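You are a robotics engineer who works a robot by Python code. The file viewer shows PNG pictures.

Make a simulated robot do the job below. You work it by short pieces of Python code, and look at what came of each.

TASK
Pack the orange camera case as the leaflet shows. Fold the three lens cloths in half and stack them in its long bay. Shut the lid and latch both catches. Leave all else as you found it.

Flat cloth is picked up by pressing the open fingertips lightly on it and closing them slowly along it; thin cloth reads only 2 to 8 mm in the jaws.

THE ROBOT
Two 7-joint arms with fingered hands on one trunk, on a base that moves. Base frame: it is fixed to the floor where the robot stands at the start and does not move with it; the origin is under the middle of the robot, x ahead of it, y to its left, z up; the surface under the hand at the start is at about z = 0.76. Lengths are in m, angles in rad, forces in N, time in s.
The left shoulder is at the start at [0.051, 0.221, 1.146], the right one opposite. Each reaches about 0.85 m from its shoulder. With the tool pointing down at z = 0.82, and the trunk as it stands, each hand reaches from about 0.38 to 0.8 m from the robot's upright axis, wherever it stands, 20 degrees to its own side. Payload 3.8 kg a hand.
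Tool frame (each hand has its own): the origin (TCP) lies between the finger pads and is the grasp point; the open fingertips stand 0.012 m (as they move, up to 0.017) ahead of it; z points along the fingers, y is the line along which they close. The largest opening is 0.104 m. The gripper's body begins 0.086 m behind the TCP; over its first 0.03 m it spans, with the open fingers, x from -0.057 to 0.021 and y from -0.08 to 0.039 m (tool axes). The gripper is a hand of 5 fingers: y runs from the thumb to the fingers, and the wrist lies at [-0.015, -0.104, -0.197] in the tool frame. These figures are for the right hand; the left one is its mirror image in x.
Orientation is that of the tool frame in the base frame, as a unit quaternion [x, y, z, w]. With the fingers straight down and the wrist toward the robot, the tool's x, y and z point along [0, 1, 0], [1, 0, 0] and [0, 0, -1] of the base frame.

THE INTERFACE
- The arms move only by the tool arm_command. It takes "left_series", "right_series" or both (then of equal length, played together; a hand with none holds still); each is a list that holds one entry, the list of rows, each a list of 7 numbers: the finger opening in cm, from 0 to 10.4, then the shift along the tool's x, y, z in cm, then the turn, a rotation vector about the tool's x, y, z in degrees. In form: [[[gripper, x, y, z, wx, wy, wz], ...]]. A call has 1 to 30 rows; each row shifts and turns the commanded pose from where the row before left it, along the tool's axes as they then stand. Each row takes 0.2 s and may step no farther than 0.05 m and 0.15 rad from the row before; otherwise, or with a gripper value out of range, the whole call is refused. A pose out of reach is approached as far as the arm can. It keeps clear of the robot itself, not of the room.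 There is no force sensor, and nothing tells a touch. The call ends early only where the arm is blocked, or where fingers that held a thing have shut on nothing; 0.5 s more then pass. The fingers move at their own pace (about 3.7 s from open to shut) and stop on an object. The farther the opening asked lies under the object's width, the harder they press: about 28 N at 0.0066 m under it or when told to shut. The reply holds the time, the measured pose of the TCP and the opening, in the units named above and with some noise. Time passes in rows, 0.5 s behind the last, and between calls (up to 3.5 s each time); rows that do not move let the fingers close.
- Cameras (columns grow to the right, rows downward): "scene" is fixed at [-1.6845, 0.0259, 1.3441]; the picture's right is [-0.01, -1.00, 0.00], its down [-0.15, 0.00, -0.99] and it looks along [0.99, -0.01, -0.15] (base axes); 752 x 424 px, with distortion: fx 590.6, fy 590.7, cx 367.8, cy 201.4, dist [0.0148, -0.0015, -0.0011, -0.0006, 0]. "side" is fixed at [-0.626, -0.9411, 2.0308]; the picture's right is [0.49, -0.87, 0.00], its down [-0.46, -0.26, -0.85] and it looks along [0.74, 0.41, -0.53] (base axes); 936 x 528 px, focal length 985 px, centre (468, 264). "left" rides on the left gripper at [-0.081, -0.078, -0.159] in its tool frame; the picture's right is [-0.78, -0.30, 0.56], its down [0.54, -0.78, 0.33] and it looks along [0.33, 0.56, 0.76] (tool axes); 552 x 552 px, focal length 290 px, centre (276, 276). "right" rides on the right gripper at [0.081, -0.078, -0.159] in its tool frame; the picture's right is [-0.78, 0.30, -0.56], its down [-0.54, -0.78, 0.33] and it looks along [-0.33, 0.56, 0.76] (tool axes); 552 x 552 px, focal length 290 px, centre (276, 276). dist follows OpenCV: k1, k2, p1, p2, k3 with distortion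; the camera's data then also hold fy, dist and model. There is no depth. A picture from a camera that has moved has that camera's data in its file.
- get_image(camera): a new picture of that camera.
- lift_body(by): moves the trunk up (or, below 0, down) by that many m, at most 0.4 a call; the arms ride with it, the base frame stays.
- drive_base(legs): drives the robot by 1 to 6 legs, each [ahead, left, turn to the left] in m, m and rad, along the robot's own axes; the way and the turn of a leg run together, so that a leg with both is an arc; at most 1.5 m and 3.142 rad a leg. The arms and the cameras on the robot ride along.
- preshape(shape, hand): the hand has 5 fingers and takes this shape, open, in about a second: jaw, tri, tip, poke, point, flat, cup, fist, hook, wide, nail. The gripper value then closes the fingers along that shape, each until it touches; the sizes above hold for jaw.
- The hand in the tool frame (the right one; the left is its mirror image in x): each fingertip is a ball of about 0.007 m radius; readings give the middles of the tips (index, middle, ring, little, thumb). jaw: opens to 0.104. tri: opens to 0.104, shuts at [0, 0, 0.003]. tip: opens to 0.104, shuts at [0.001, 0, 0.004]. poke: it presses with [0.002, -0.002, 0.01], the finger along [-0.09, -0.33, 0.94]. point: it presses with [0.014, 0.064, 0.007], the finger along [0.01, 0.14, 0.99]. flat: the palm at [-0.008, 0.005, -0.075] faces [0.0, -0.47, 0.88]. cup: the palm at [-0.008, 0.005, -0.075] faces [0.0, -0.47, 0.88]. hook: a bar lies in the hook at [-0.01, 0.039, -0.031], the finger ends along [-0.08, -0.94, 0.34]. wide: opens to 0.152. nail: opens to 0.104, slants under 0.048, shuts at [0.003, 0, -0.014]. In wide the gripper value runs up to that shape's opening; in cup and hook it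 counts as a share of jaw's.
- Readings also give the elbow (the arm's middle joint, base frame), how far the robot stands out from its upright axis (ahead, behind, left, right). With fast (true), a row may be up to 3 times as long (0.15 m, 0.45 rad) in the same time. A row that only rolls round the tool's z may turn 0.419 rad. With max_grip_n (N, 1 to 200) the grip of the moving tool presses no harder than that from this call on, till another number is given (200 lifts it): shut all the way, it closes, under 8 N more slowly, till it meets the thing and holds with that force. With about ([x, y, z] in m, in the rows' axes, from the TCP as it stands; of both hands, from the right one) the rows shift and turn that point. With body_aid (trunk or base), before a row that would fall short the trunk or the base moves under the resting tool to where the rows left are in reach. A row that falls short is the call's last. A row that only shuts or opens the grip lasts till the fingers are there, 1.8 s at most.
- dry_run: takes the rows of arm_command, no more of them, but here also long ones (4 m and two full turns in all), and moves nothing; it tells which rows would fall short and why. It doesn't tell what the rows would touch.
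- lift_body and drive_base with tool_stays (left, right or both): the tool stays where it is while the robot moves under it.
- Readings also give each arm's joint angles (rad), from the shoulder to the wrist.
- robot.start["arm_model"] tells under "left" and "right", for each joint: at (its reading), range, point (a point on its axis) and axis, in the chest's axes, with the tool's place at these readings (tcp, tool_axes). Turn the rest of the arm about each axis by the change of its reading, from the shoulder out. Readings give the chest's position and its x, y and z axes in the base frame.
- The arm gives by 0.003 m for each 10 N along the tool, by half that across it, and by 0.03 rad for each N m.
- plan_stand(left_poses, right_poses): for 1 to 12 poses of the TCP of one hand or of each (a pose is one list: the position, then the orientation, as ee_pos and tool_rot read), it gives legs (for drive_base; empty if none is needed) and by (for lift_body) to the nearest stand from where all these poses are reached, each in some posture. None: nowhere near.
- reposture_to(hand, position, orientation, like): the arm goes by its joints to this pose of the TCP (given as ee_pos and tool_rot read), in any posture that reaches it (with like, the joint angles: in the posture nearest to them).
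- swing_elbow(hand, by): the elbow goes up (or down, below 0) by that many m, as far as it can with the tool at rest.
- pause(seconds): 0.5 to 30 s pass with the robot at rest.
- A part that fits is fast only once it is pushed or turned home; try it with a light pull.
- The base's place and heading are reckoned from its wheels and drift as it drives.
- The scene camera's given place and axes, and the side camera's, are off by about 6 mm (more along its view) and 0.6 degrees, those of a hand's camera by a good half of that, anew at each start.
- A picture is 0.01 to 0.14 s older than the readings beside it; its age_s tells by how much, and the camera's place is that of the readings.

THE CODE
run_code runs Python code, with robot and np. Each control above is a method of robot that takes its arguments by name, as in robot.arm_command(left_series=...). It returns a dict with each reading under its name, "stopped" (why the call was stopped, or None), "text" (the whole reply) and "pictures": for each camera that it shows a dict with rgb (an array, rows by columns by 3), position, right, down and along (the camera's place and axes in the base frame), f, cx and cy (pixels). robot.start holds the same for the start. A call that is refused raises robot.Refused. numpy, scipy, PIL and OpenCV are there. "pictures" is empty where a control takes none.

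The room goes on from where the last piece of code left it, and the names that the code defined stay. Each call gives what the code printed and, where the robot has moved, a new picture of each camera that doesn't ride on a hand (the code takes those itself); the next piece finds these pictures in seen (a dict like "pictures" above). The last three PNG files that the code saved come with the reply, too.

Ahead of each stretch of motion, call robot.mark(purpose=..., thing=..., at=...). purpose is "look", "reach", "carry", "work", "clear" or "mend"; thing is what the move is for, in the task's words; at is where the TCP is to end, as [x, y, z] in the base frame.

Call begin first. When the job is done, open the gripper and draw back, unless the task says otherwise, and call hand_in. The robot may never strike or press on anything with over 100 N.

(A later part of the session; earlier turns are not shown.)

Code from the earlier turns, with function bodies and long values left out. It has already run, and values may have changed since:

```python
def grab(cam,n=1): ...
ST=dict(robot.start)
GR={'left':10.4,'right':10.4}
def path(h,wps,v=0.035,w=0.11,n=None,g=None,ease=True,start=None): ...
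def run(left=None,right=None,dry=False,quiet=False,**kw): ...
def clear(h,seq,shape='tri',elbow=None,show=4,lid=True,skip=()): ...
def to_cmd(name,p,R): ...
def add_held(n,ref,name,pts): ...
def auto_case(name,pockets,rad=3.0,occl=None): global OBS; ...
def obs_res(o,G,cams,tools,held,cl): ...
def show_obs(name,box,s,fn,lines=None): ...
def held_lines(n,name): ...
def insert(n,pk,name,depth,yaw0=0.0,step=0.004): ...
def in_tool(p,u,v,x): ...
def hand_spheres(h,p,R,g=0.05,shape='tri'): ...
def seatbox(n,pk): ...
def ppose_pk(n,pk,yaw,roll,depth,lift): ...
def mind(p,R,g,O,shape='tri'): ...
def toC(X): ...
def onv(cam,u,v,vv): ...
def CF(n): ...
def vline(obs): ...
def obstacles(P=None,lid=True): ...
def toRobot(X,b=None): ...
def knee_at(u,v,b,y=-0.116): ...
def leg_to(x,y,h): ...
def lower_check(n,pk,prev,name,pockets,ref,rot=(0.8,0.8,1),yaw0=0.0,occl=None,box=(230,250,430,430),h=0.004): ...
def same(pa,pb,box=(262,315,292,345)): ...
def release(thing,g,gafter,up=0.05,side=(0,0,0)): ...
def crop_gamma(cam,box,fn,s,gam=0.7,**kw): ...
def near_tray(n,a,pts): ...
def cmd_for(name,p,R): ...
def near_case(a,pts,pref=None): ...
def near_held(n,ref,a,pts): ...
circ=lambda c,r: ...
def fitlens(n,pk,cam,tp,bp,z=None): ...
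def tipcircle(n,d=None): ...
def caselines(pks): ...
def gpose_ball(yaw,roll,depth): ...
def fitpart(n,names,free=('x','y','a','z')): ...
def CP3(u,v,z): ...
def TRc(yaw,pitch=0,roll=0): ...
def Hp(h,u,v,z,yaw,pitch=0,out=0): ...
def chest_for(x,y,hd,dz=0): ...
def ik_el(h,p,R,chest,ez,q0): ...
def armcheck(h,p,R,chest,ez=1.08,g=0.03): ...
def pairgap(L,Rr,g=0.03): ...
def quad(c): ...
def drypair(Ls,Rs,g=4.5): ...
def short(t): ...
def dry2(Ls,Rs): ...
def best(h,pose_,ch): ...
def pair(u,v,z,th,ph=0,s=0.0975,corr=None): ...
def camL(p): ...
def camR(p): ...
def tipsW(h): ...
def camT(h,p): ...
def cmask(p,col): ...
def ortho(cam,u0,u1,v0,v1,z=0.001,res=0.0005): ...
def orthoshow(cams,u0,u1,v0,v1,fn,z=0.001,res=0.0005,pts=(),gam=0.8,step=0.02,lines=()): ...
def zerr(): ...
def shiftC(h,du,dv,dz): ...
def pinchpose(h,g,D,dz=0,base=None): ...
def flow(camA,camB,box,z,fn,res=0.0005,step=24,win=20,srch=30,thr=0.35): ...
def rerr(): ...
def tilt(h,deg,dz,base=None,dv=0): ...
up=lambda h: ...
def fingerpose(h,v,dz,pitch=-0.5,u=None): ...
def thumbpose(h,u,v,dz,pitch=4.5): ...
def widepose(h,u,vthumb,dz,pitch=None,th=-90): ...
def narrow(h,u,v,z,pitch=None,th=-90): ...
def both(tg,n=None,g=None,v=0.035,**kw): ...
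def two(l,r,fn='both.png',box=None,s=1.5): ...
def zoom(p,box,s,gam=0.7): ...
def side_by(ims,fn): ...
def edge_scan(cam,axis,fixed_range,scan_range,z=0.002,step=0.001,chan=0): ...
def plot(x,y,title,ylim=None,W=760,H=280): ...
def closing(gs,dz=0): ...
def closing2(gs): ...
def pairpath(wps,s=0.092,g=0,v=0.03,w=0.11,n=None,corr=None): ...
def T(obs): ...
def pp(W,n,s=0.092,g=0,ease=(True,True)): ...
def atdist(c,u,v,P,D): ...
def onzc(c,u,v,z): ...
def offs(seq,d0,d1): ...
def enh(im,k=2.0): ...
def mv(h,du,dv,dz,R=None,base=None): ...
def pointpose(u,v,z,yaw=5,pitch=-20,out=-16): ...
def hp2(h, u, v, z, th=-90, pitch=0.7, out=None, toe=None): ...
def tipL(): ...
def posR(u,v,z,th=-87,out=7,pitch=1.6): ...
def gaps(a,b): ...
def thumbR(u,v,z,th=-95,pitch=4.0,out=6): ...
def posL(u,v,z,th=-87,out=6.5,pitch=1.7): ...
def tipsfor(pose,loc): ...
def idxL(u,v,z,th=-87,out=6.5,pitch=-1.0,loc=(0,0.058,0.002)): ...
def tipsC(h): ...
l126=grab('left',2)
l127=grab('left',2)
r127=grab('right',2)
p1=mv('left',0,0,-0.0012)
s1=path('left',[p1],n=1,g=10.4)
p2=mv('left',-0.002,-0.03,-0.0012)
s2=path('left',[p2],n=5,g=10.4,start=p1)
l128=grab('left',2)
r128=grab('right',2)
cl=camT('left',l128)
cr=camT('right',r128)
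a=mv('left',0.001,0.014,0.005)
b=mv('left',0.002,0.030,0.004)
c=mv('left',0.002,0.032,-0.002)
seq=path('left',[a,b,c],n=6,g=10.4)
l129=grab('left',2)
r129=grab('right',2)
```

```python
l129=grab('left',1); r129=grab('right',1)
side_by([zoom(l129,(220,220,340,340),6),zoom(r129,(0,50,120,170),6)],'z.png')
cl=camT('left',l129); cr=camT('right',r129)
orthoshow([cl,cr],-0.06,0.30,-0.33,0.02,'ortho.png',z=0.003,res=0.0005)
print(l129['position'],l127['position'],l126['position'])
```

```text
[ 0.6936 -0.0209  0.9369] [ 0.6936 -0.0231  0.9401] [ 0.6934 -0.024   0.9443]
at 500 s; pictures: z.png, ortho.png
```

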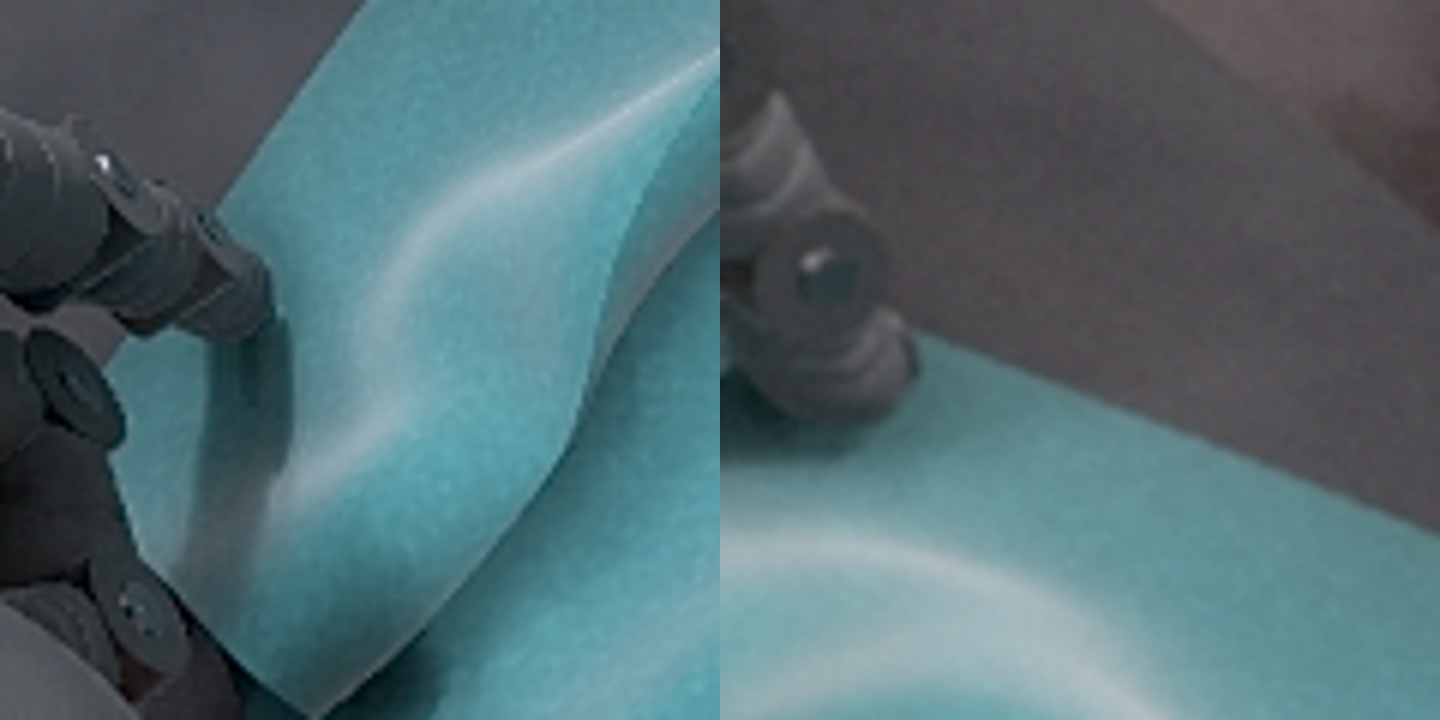

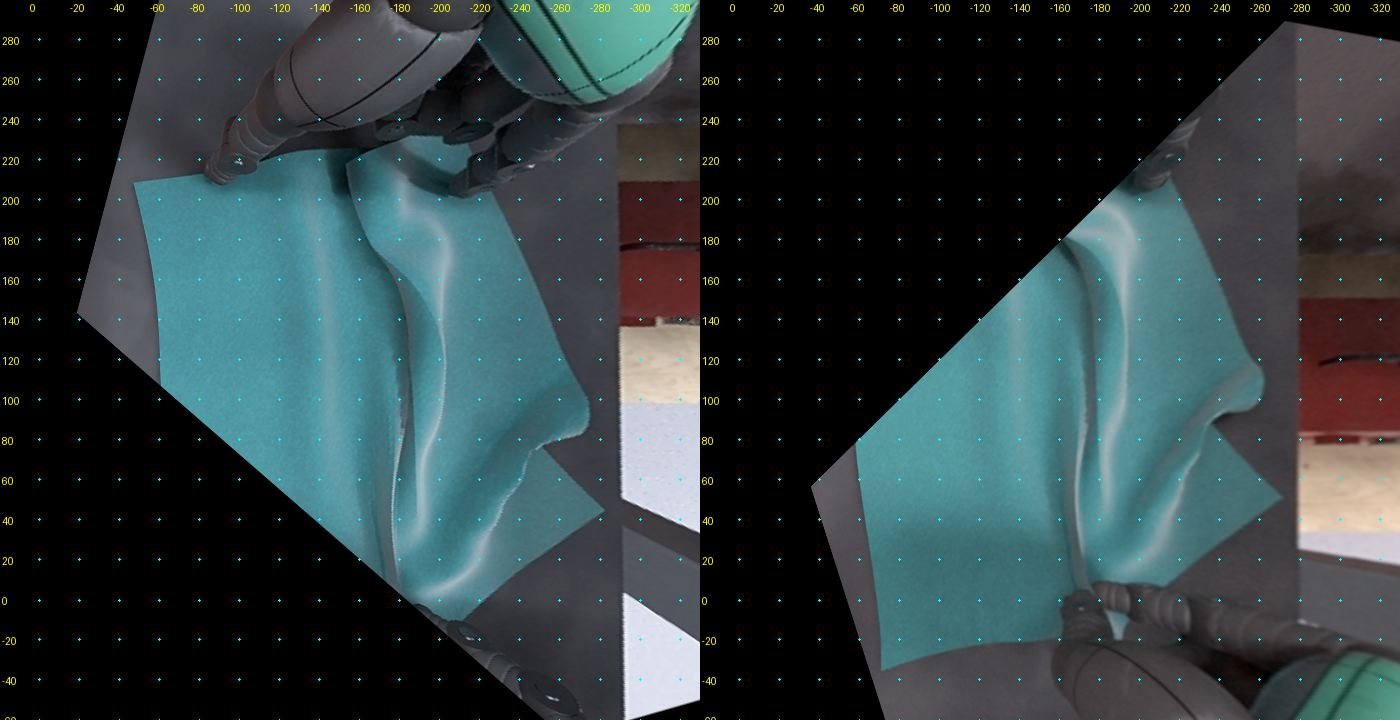

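```python
p1=mv('left',0,0,-0.0015)
s1=path('left',[p1],n=1,g=10.4)
p2=mv('left',-0.0005,-0.008,-0.0015)
s2=path('left',[p2],n=2,g=10.4,start=p1)
r=run(left=s1+s2)
print(tipsC('left'),ST['left_fingertips'][0],zerr())
l130=grab('left',1); r130=grab('right',1)
side_by([zoom(l130,(220,220,340,340),6),zoom(r130,(0,50,120,170),6)],'z.png')
cl=camT('left',l130); cr=camT('right',r130)
orthoshow([cl,cr],-0.06,0.30,-0.33,0.02,'ortho.png',z=0.003,res=0.0005)
```

```text
NOTE ["left joints allow a turn about the tool's z of: [0.524, -2.443]"]
left pos [ 0.7439 -0.1132  0.7691] ypr [-99.   -0.7  -6.3] err [-0.5  0.4  1. ] [-0.3  0.2  0.1] grip 0.0911 q [ 1.05  0.36 -1.18  1.11  1.46 -0.95 -0.66] elbow [0.6609, 0.276, 1.0279]
t 503.2 base [0.2695, 0.1624, -0.548] chest [0.2703, 0.1628, 1.1875] stopped None
(array([ 0.206 , -0.2146,  0.0087]), array([ 0.2125, -0.0976,  0.0115])) [0.0001, 0.0589, 0.0014] {'left': np.float64(1.0), 'right': np.float64(-0.4)}
at 504 s; pictures: scene, side, z.png, ortho.png
```

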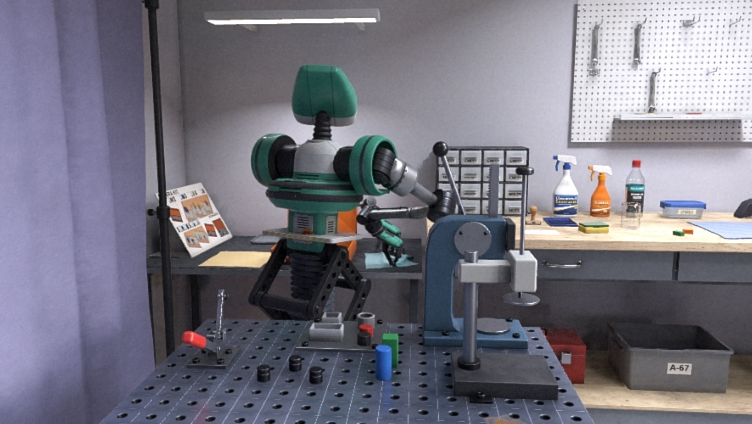

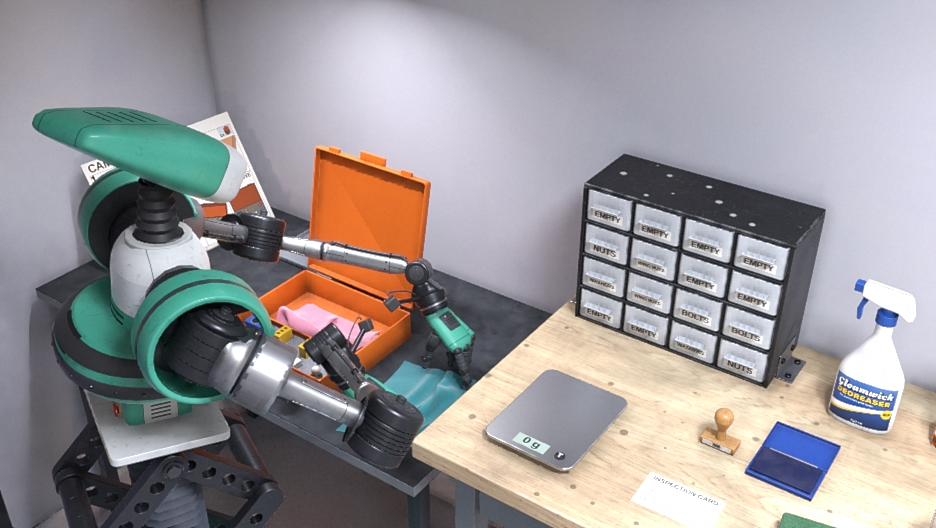

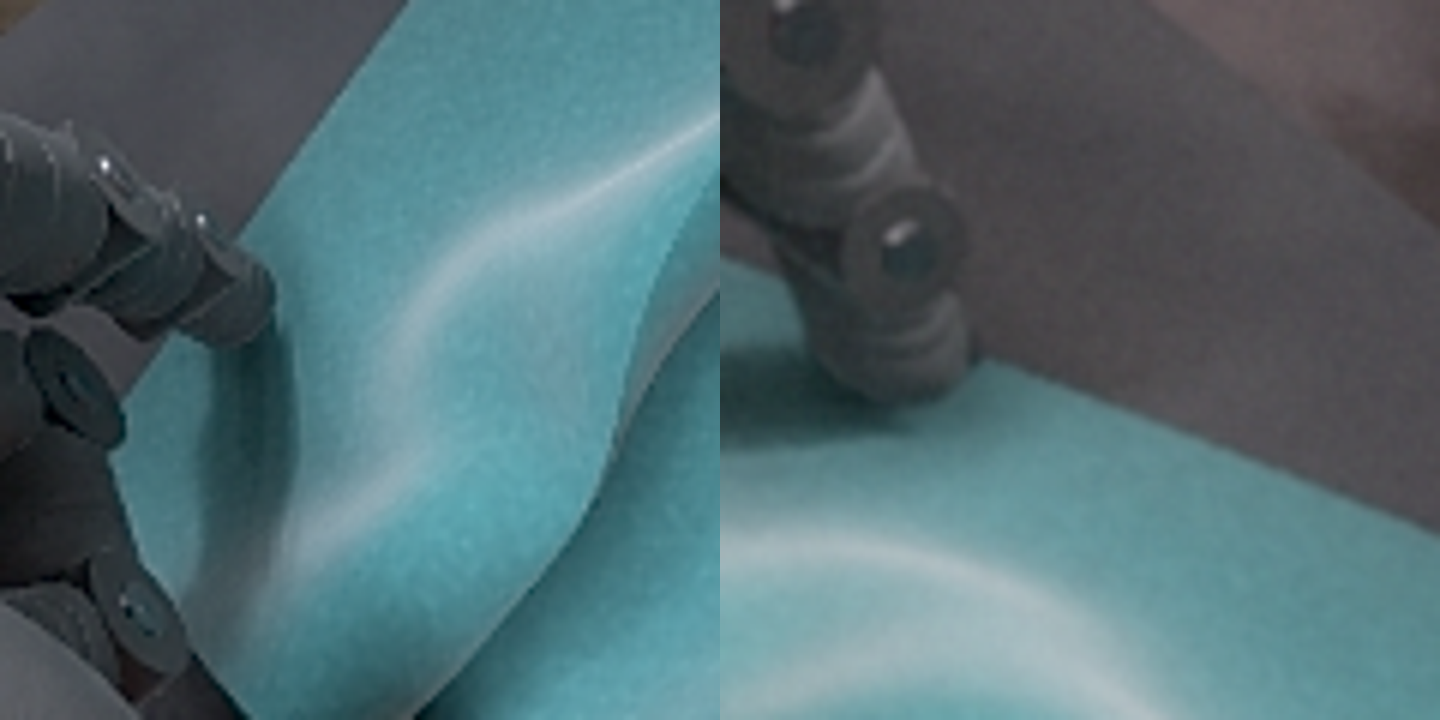

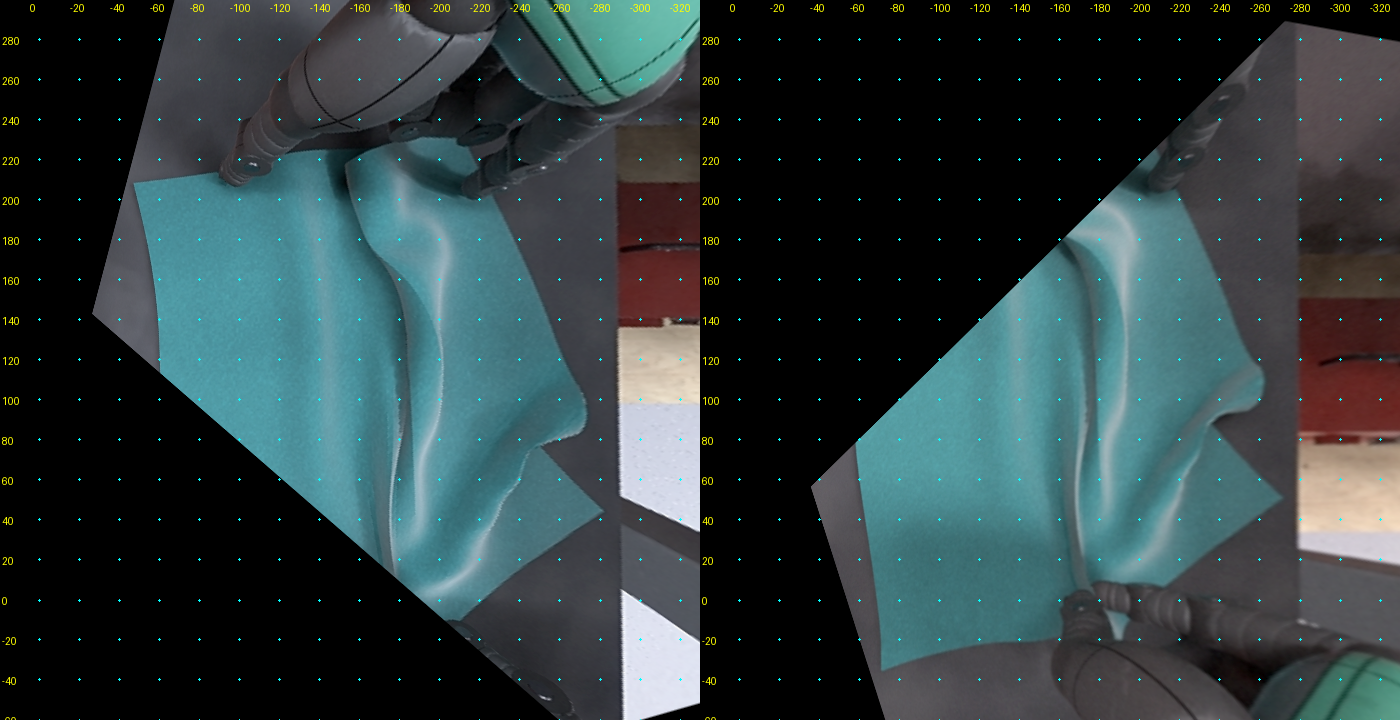

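```python
LOC65=(0,0.0392,0.005)
W=[idxL(0.205,-0.205,0.026,pitch=-0.5,loc=(0,0.056,0.003)),
   idxL(0.200,-0.165,0.036,pitch=0,loc=(0,0.049,0.004)),
   idxL(0.196,-0.137,0.026,pitch=0.5,loc=(0,0.042,0.005)),
   idxL(0.195,-0.134,0.0135,pitch=0.8,loc=LOC65)]
seq=path('left',W,n=9,g=6.5)
clear('left',seq,shape='tip')
print(dry2(seq,None) if False else run(left=seq,dry=True))
```

```text
clear: [('lid', np.float64(0.02), 'wrist', 8), ('wR', np.float64(0.028), 'thumb', 8), ('wB', np.float64(0.063), 'palm', 8), ('div', np.float64(0.083), 'thumb', 8)]
DRY 9 rows: every row is in reach
True
at 506 s; pictures: scene, side
```

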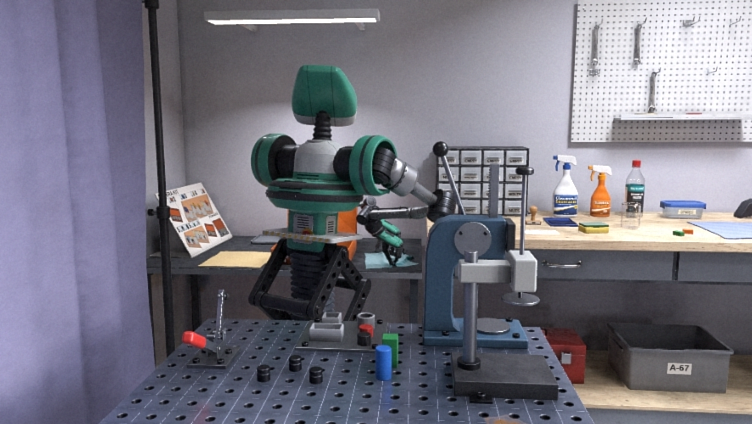

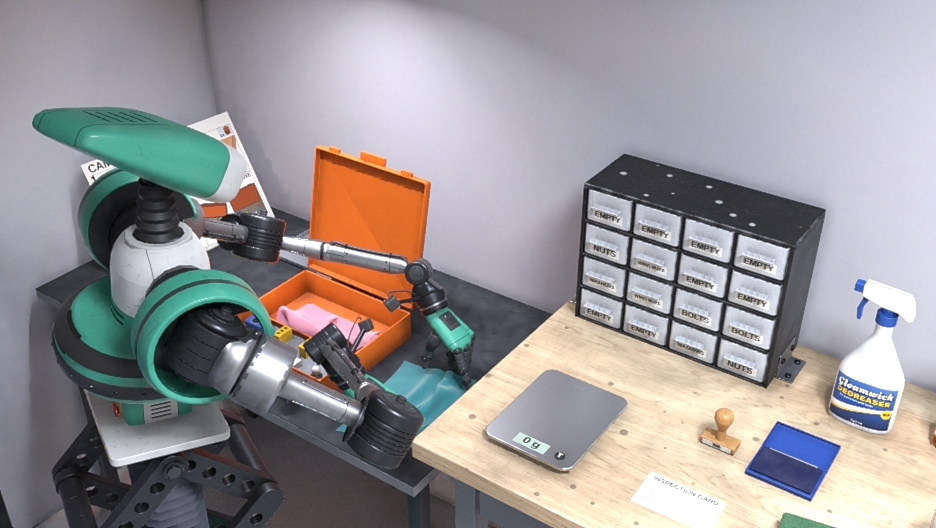

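```python
robot.mark(purpose='work',thing='teal lens cloth',at=[float(x) for x in idxL(0.195,-0.218,0.012,pitch=0.8,loc=LOC65)[0]])
r=run(left=seq)
print(tipsC('left'),ST['left_fingertips'][0],ST['left_fingertips'][4],zerr())
l131=grab('left',1); r131=grab('right',1)
two(l131,r131,'both.png')
```

```text
NOTE ["left joints allow a turn about the tool's z of: [1.047, -3.316]"]
left pos [ 0.7378 -0.051   0.7762] ypr [-98.9   0.9  -6.3] err [-0.8  0.4  0. ] [-0.1  0.2  0. ] grip 0.0619 q [ 0.98  0.61 -1.18  1.4   1.49 -0.92 -0.62] elbow [0.6671, 0.3501, 1.028]
t 509.1 base [0.2694, 0.1623, -0.548] chest [0.2705, 0.163, 1.1869] stopped None
(array([ 0.1945, -0.1334,  0.0143]), array([ 0.1983, -0.0548,  0.0143])) [0.0003, 0.0389, 0.0043] [-0.0002, -0.0398, 0.003] {'left': np.float64(0.0), 'right': np.float64(-0.3)}
at 509 s; pictures: scene, side, both.png
```

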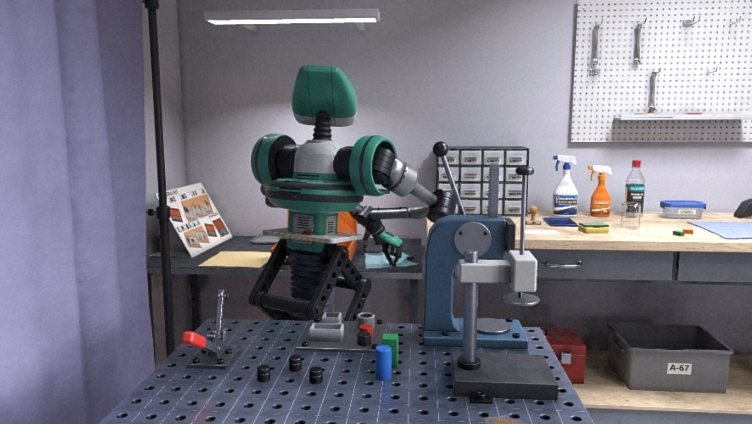

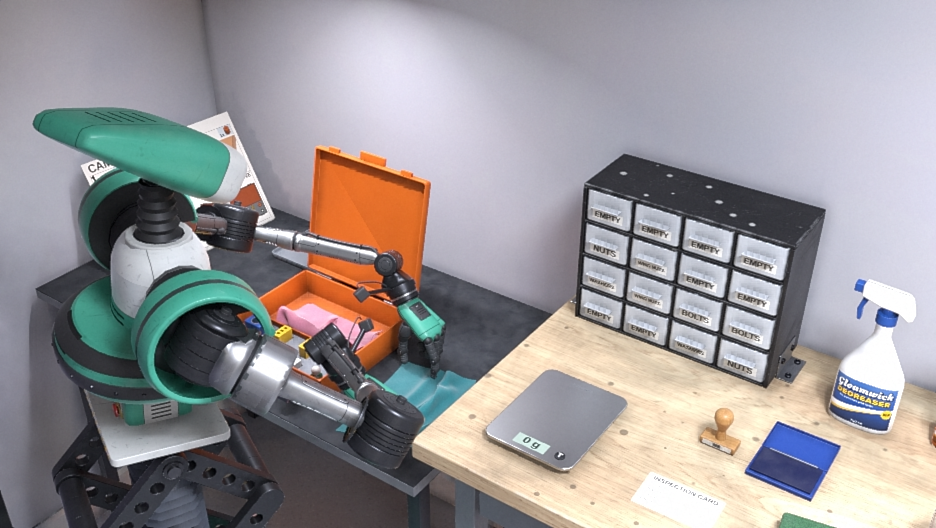

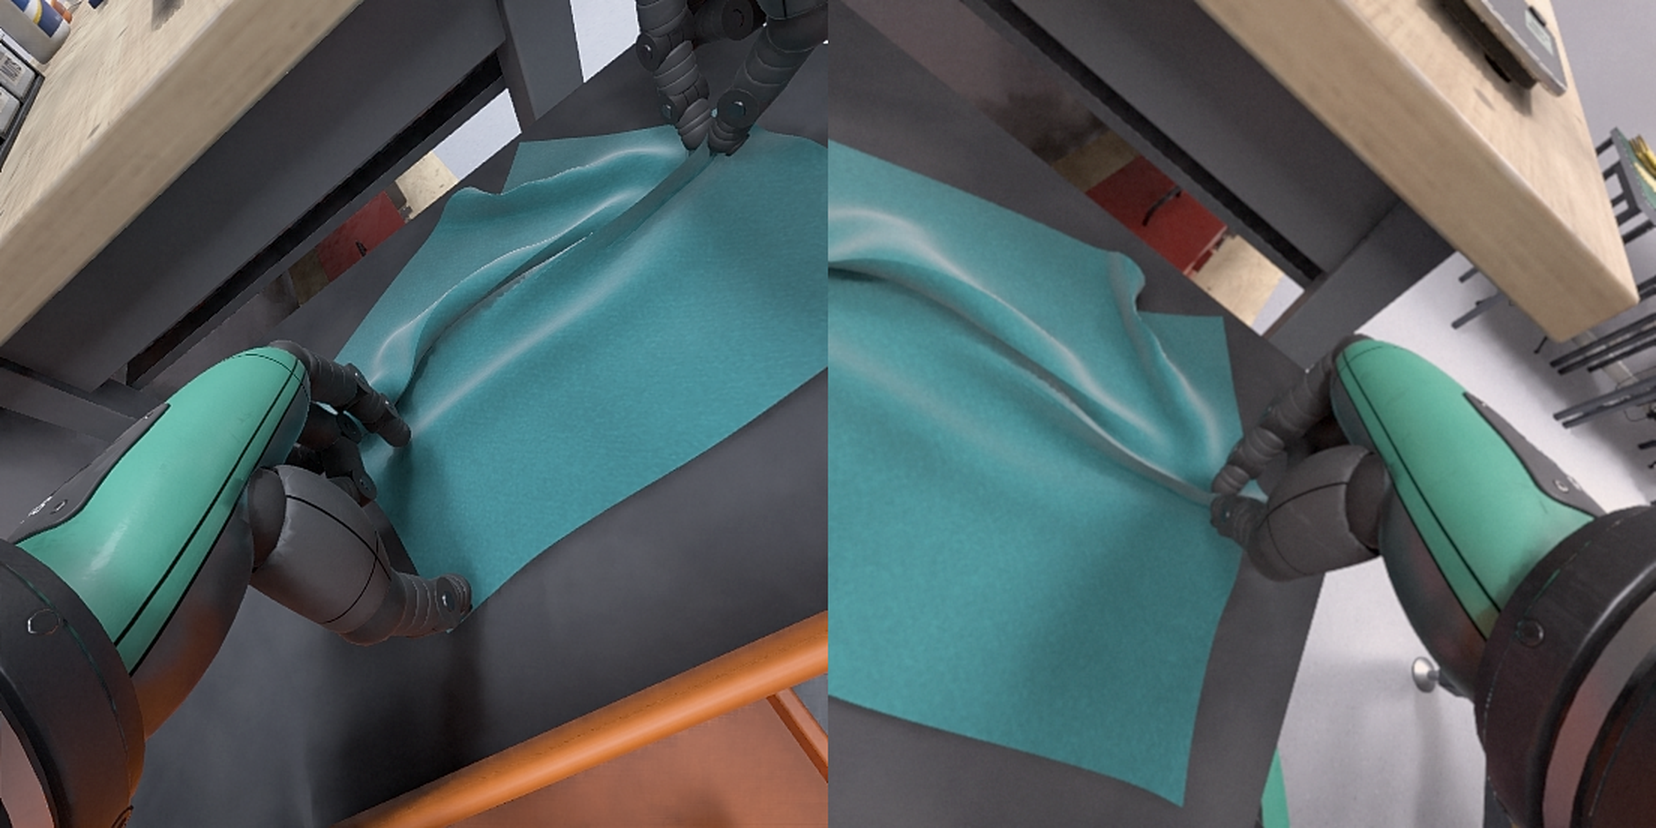

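```python
W=[idxL(0.197,-0.160,0.0115,pitch=0.3,loc=LOC65),idxL(0.198,-0.218,0.0115,pitch=0.3,loc=LOC65)]
seq=path('left',W,n=10,g=6.5)
r=run(left=seq)
print(tipsC('left'),ST['left_fingertips'][0],ST['left_fingertips'][4],zerr())
l132=grab('left',1); r132=grab('right',1)
two(l132,r132,'both.png')
cl=camT('left',l132); cr=camT('right',r132)
orthoshow([cl,cr],-0.06,0.30,-0.33,0.02,'ortho.png',z=0.003,res=0.0005)
```

```text
NOTE ["left joints allow a turn about the tool's z of: [0.524, -2.443]"]
left pos [ 0.7328 -0.1351  0.7754] ypr [-98.9   0.5  -6.2] err [-0.2  0.2  0.9] [-0.2  0.3  0.1] grip 0.0666 q [ 1.06  0.32 -1.19  1.09  1.44 -0.93 -0.62] elbow [0.658, 0.263, 1.0271]
t 511.6 base [0.2694, 0.1623, -0.548] chest [0.2705, 0.1629, 1.1869] stopped None
(array([ 0.1977, -0.219 ,  0.0142]), array([ 0.2022, -0.1383,  0.0145])) [-0.0002, 0.0403, 0.0033] [-0.0001, -0.0405, 0.0023] {'left': np.float64(0.9), 'right': np.float64(-0.4)}
at 512 s; pictures: scene, side, both.png, ortho.png
```

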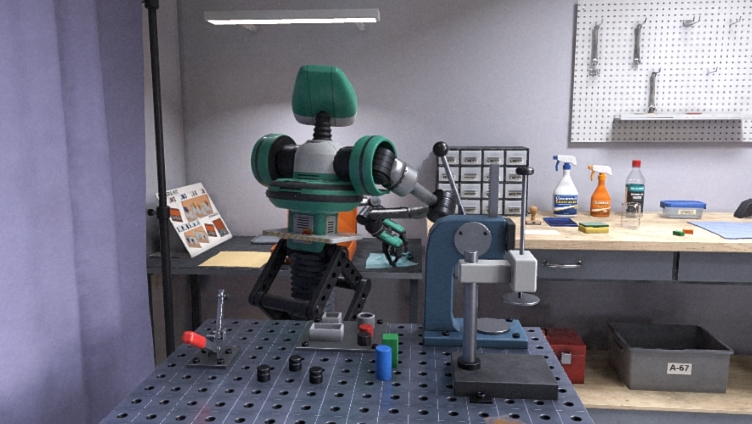

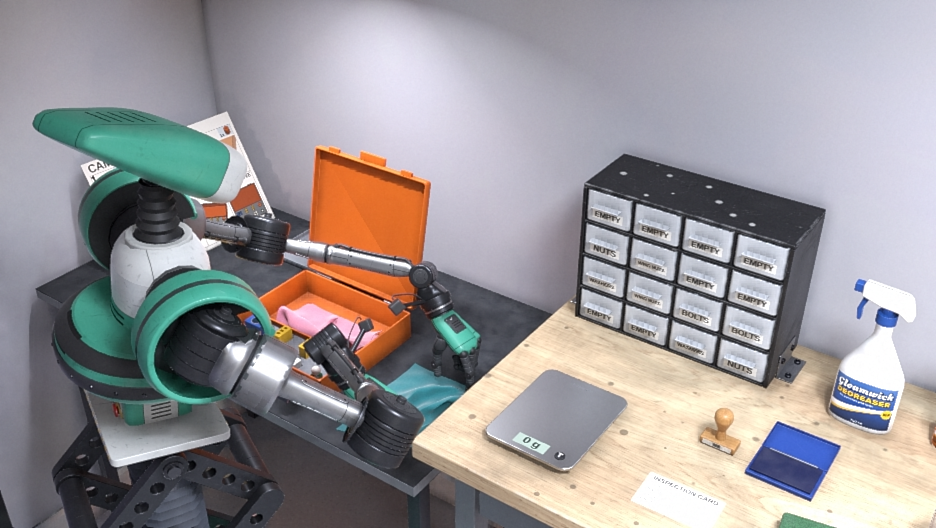

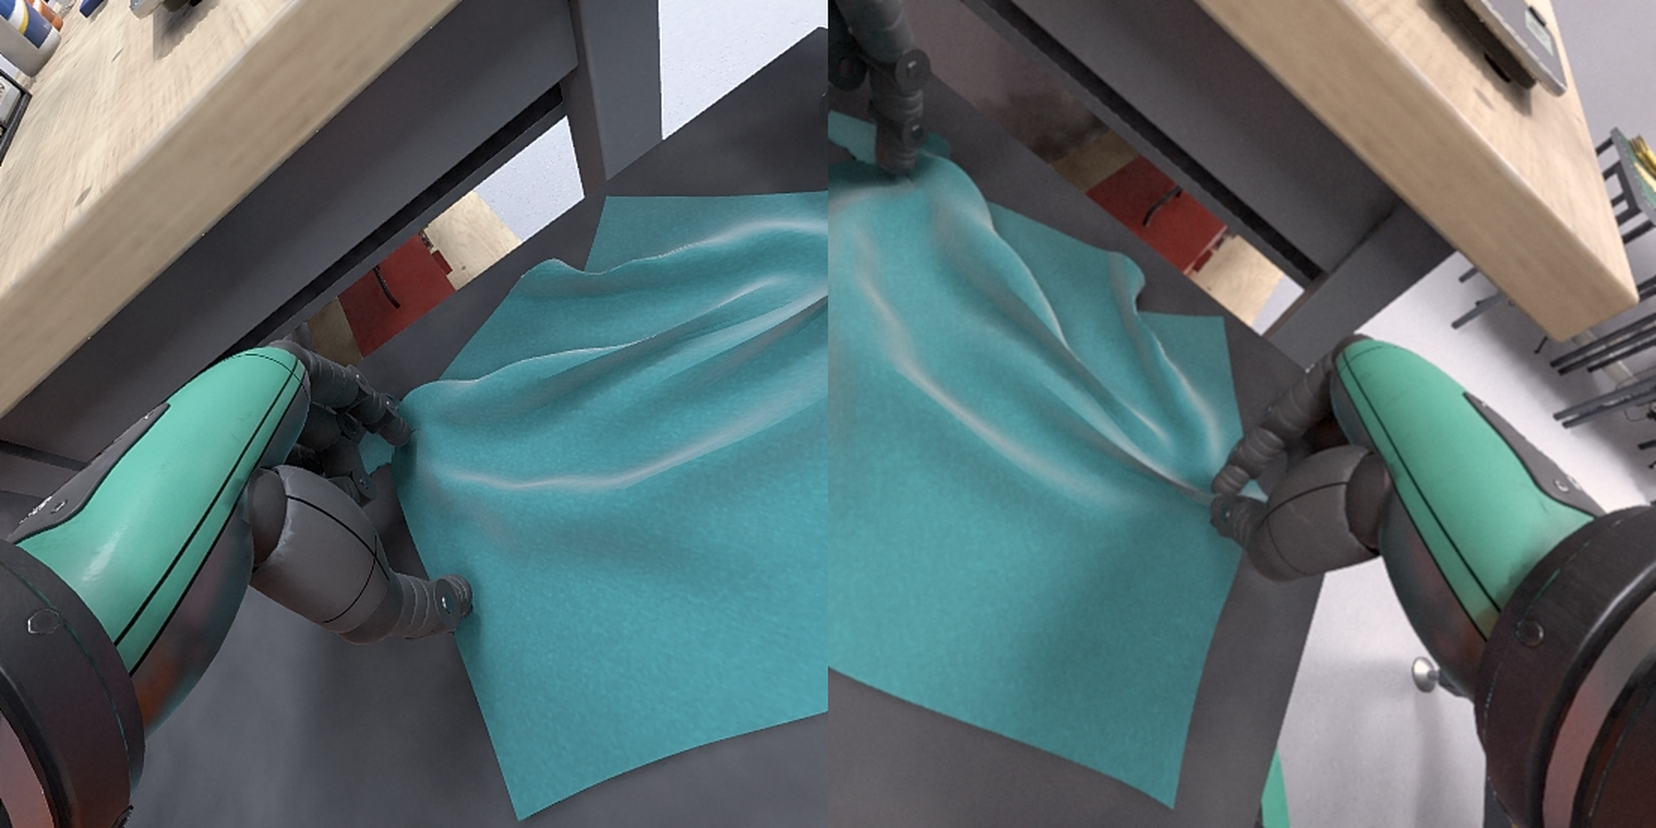

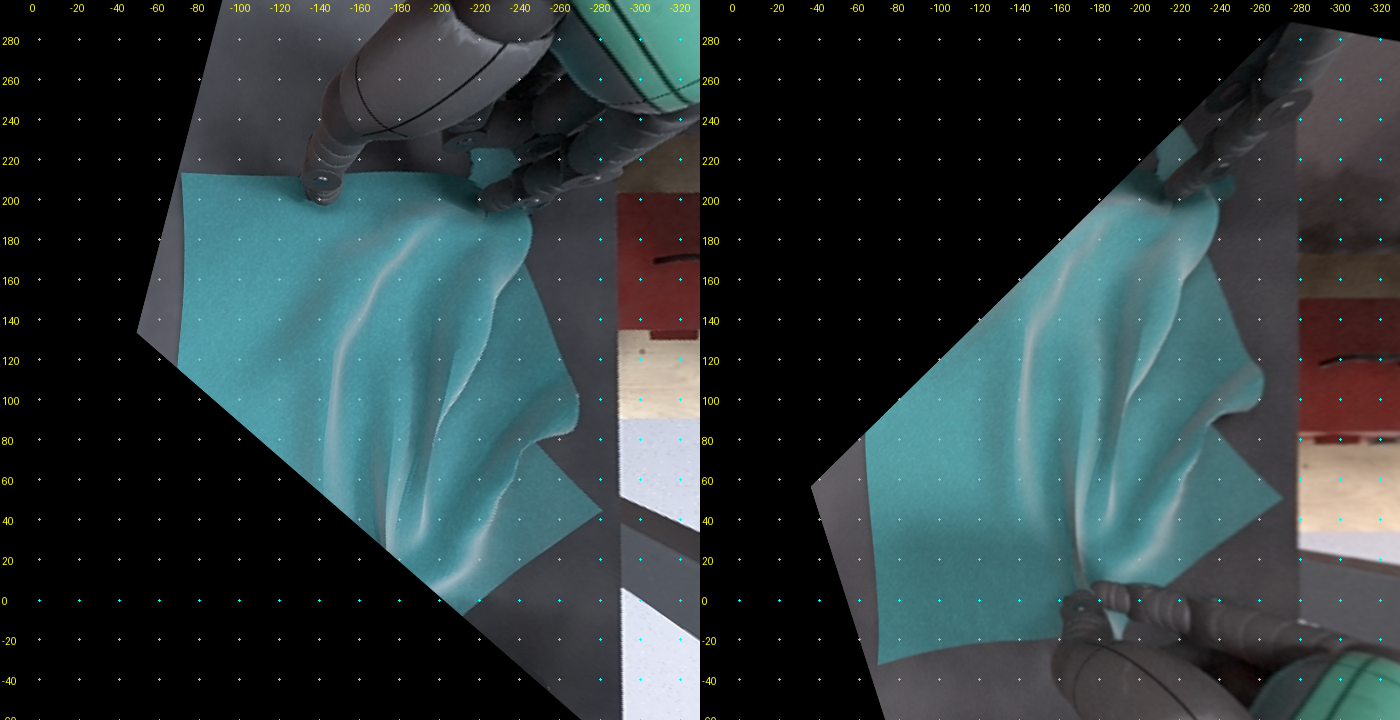

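```python
def tipsL(ui,vi,zi,zt,g,th=-87,out=6.5):
    # pose with the index ball at (ui,vi,zi) and the thumb ball at height zt, opening g (cm)
    half=g/200+0.007
    li=np.array([0,half,0.0035]); lt=np.array([0,-half,0.0025])
    best=None
    for pit in np.arange(-8,12,0.1):
        p,R=idxL(ui,vi,zi,th=th,out=out,pitch=pit,loc=li)
        e=abs(toC(p+R@lt)[2]-zt)
        if best is None or e<best[0]: best=(e,pit,(p,R))
    return best[2],best[1]
P0,pit=tipsL(0.193,-0.222,0.0125,0.0075,6.6); print(pit)
seq=path('left',[P0],n=3,g=6.5)
r=run(left=seq)
print(tipsC('left'),ST['left_fingertips'][0],ST['left_fingertips'][4],zerr())
l133=grab('left',1); r133=grab('right',1)
side_by([zoom(l133,(210,230,390,450),4),zoom(r133,(0,50,180,270),4)],'z.png')
```

```text
4.299999999999956
NOTE ["left joints allow a turn about the tool's z of: [0.524, -2.618]"]
left pos [ 0.728  -0.1373  0.7725] ypr [-98.7   4.   -6.1] err [0.4 0.5 1.3] [ 0.2  0.4 -0.2] grip 0.0646 q [ 1.02  0.34 -1.16  1.13  1.46 -0.88 -0.66] elbow [0.6551, 0.272, 1.019]
t 512.7 base [0.2695, 0.1624, -0.548] chest [0.2705, 0.163, 1.1869] stopped None
(array([ 0.194 , -0.2217,  0.012 ]), array([ 0.1975, -0.1412,  0.0091])) [0.0007, 0.0401, 0.005] [-0.0001, -0.0405, 0.0023] {'left': np.float64(1.3), 'right': np.float64(-0.3)}
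at 513 s; pictures: scene, side, z.png
```

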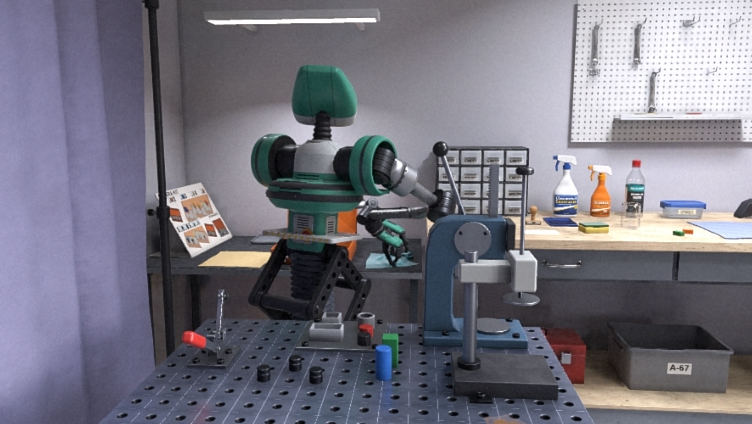

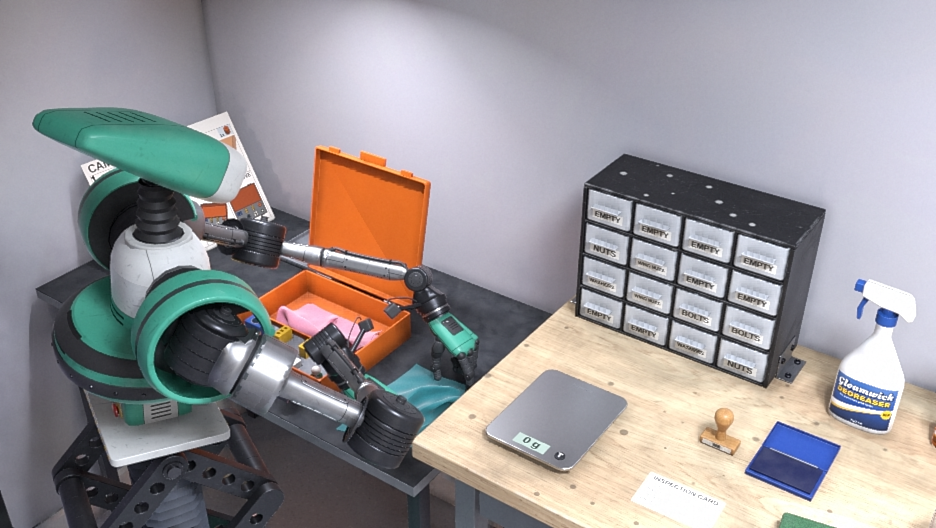

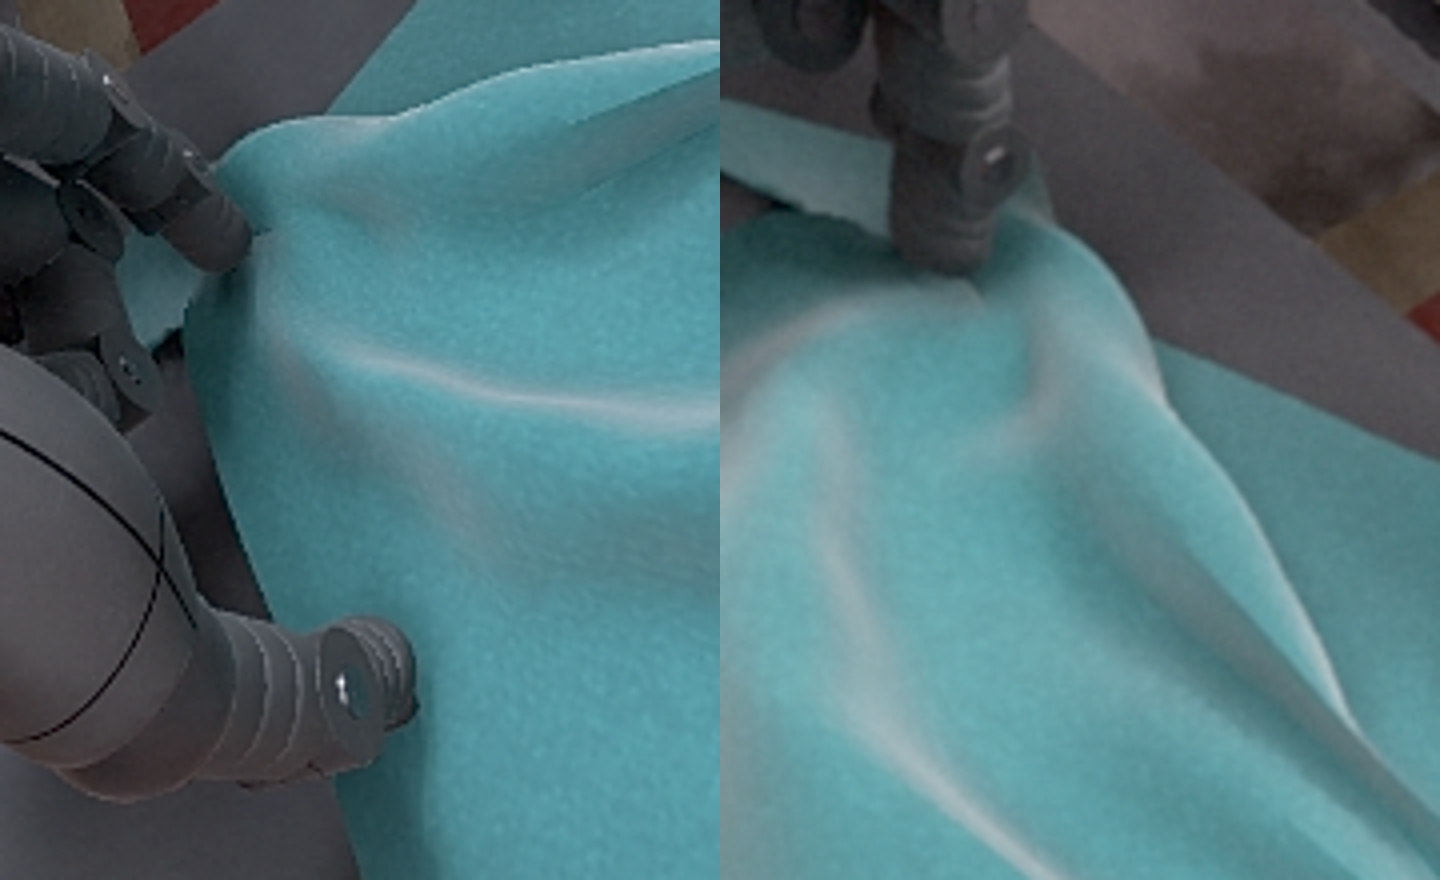

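```python
print(seq[-1][0] if not isinstance(seq[-1],dict) else seq[-1], len(seq[-1]))
def closeseq(h,gs,dv_per_cm=-0.005,du_per_cm=0.0,dz=0.0,g0=None):
    g0=GR[h] if g0 is None else g0
    out=[]; st=None
    for i,g in enumerate(gs):
        p=mv(h,du_per_cm*(g0-g),dv_per_cm*(g0-g),dz if np.isscalar(dz) else dz[i])
        out+=path(h,[p],n=1,g=g,start=st) if st is not None else path(h,[p],n=1,g=g)
        st=p
    return out
seq=closeseq('left',[6.0,5.5,5.0,4.5,4.0,3.5],dv_per_cm=-0.004,du_per_cm=-0.0006,dz=-0.0005)
print([ (np.round(toC(s[0]),4),s[-1]) for s in seq])
r=run(left=seq)
print(tipsC('left'),ST['left_fingertips'][0],ST['left_fingertips'][4],zerr())
l134=grab('left',1); r134=grab('right',1)
two(l134,r134,'both.png')
```

```text
[ 0.7276 -0.1378  0.7712] 3
[(array([ 0.1952, -0.1839,  0.0125]), 6.0), (array([ 0.1949, -0.1859,  0.0125]), 5.5), (array([ 0.1946, -0.1879,  0.0125]), 5.0), (array([ 0.1943, -0.1899,  0.0125]), 4.5), (array([ 0.194 , -0.1919,  0.0125]), 4.0), (array([ 0.1937, -0.1939,  0.0125]), 3.5)]
NOTE ["left joints allow a turn about the tool's z of: [0.524, -2.443]"]
left pos [ 0.7237 -0.1502  0.772 ] ypr [-98.8   4.4  -6.1] err [-0.9 -0.7  1.3] [-0.1  0.4 -0. ] grip 0.0347 q [ 1.03  0.3  -1.16  1.09  1.46 -0.87 -0.67] elbow [0.6521, 0.2601, 1.019]
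t 514.4 base [0.2695, 0.1623, -0.548] chest [0.2704, 0.1628, 1.1869] stopped None
(array([ 0.1913, -0.2198,  0.0121]), array([ 0.1936, -0.1699,  0.0085])) [0.0001, 0.025, 0.0036] [-0.0002, -0.0251, 0.0034] {'left': np.float64(1.3), 'right': np.float64(-0.4)}
at 514 s; pictures: scene, side, both.png
```

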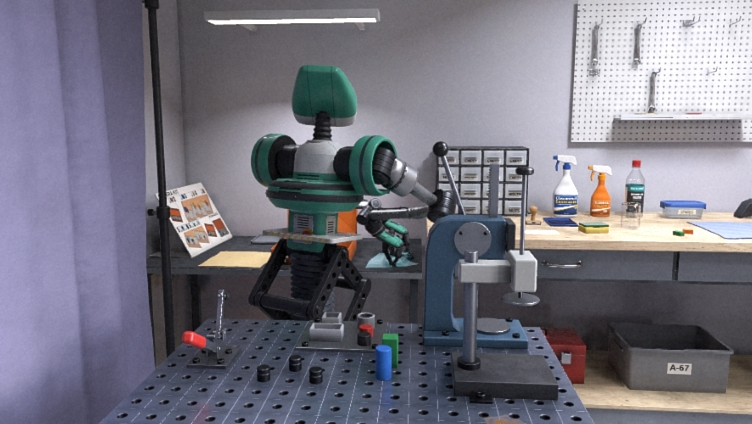

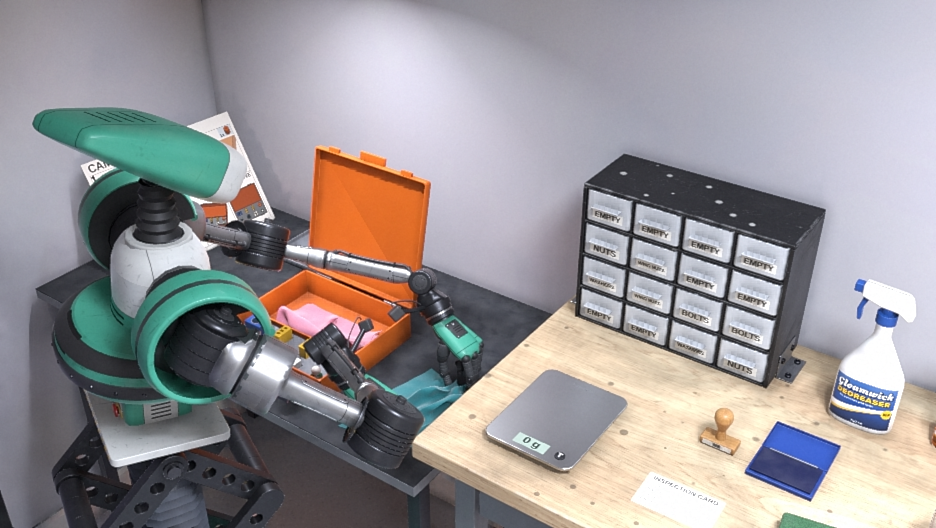

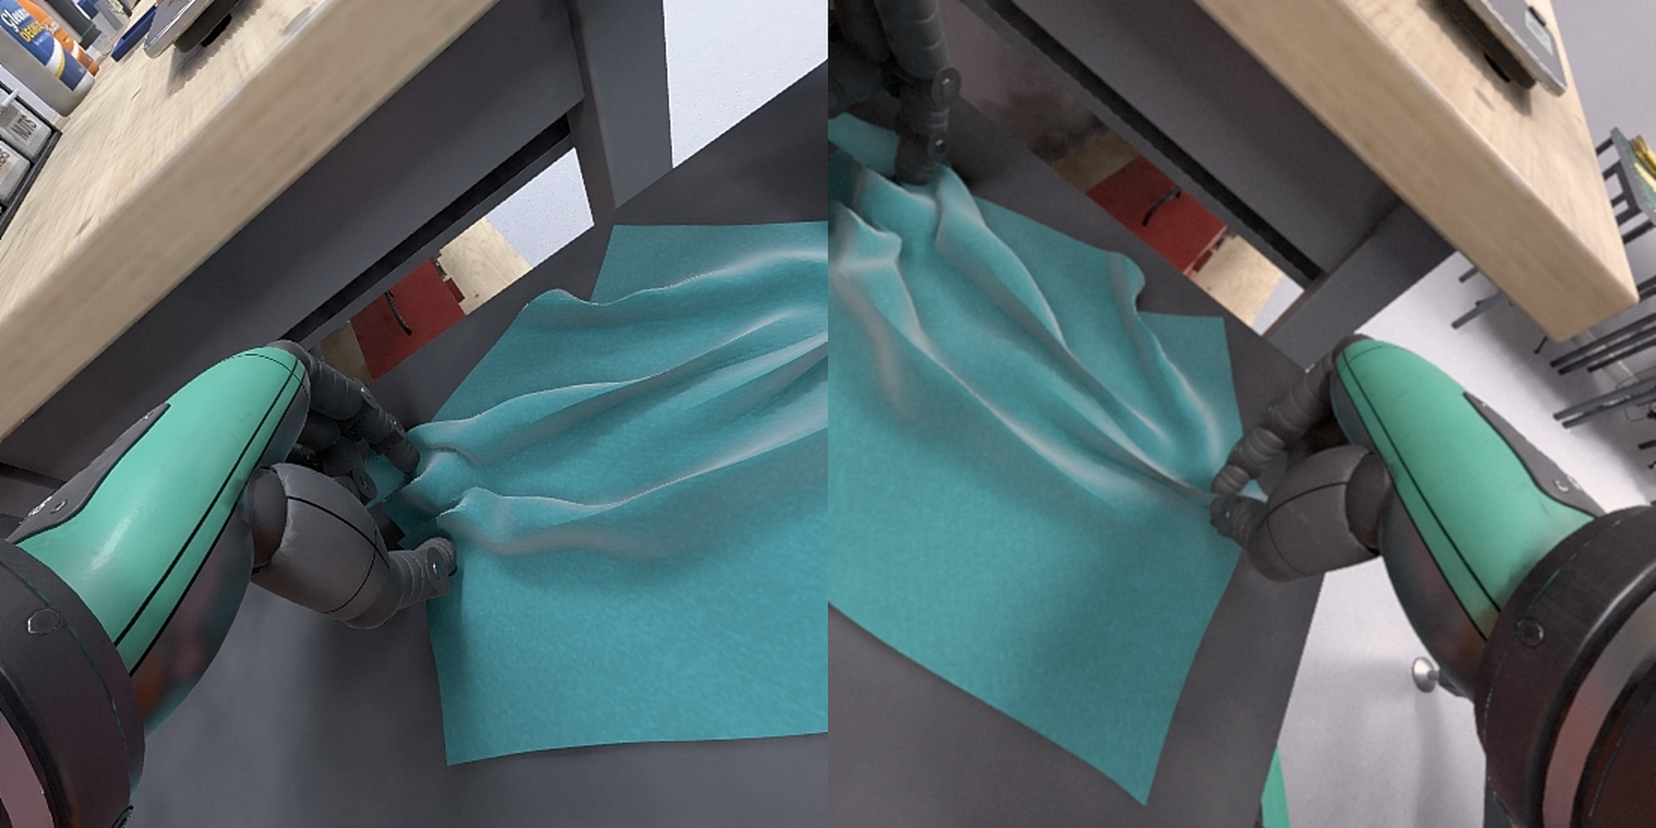

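```python
l134=grab('left',2); r134=grab('right',2)
side_by([zoom(l134,(230,260,380,410),5),zoom(r134,(0,60,150,210),5)],'z.png')
cl=camT('left',l134); cr=camT('right',r134)
orthoshow([cl,cr],-0.06,0.30,-0.33,0.02,'ortho.png',z=0.003,res=0.0005)
```

```text
at 514 s; pictures: z.png, ortho.png
```

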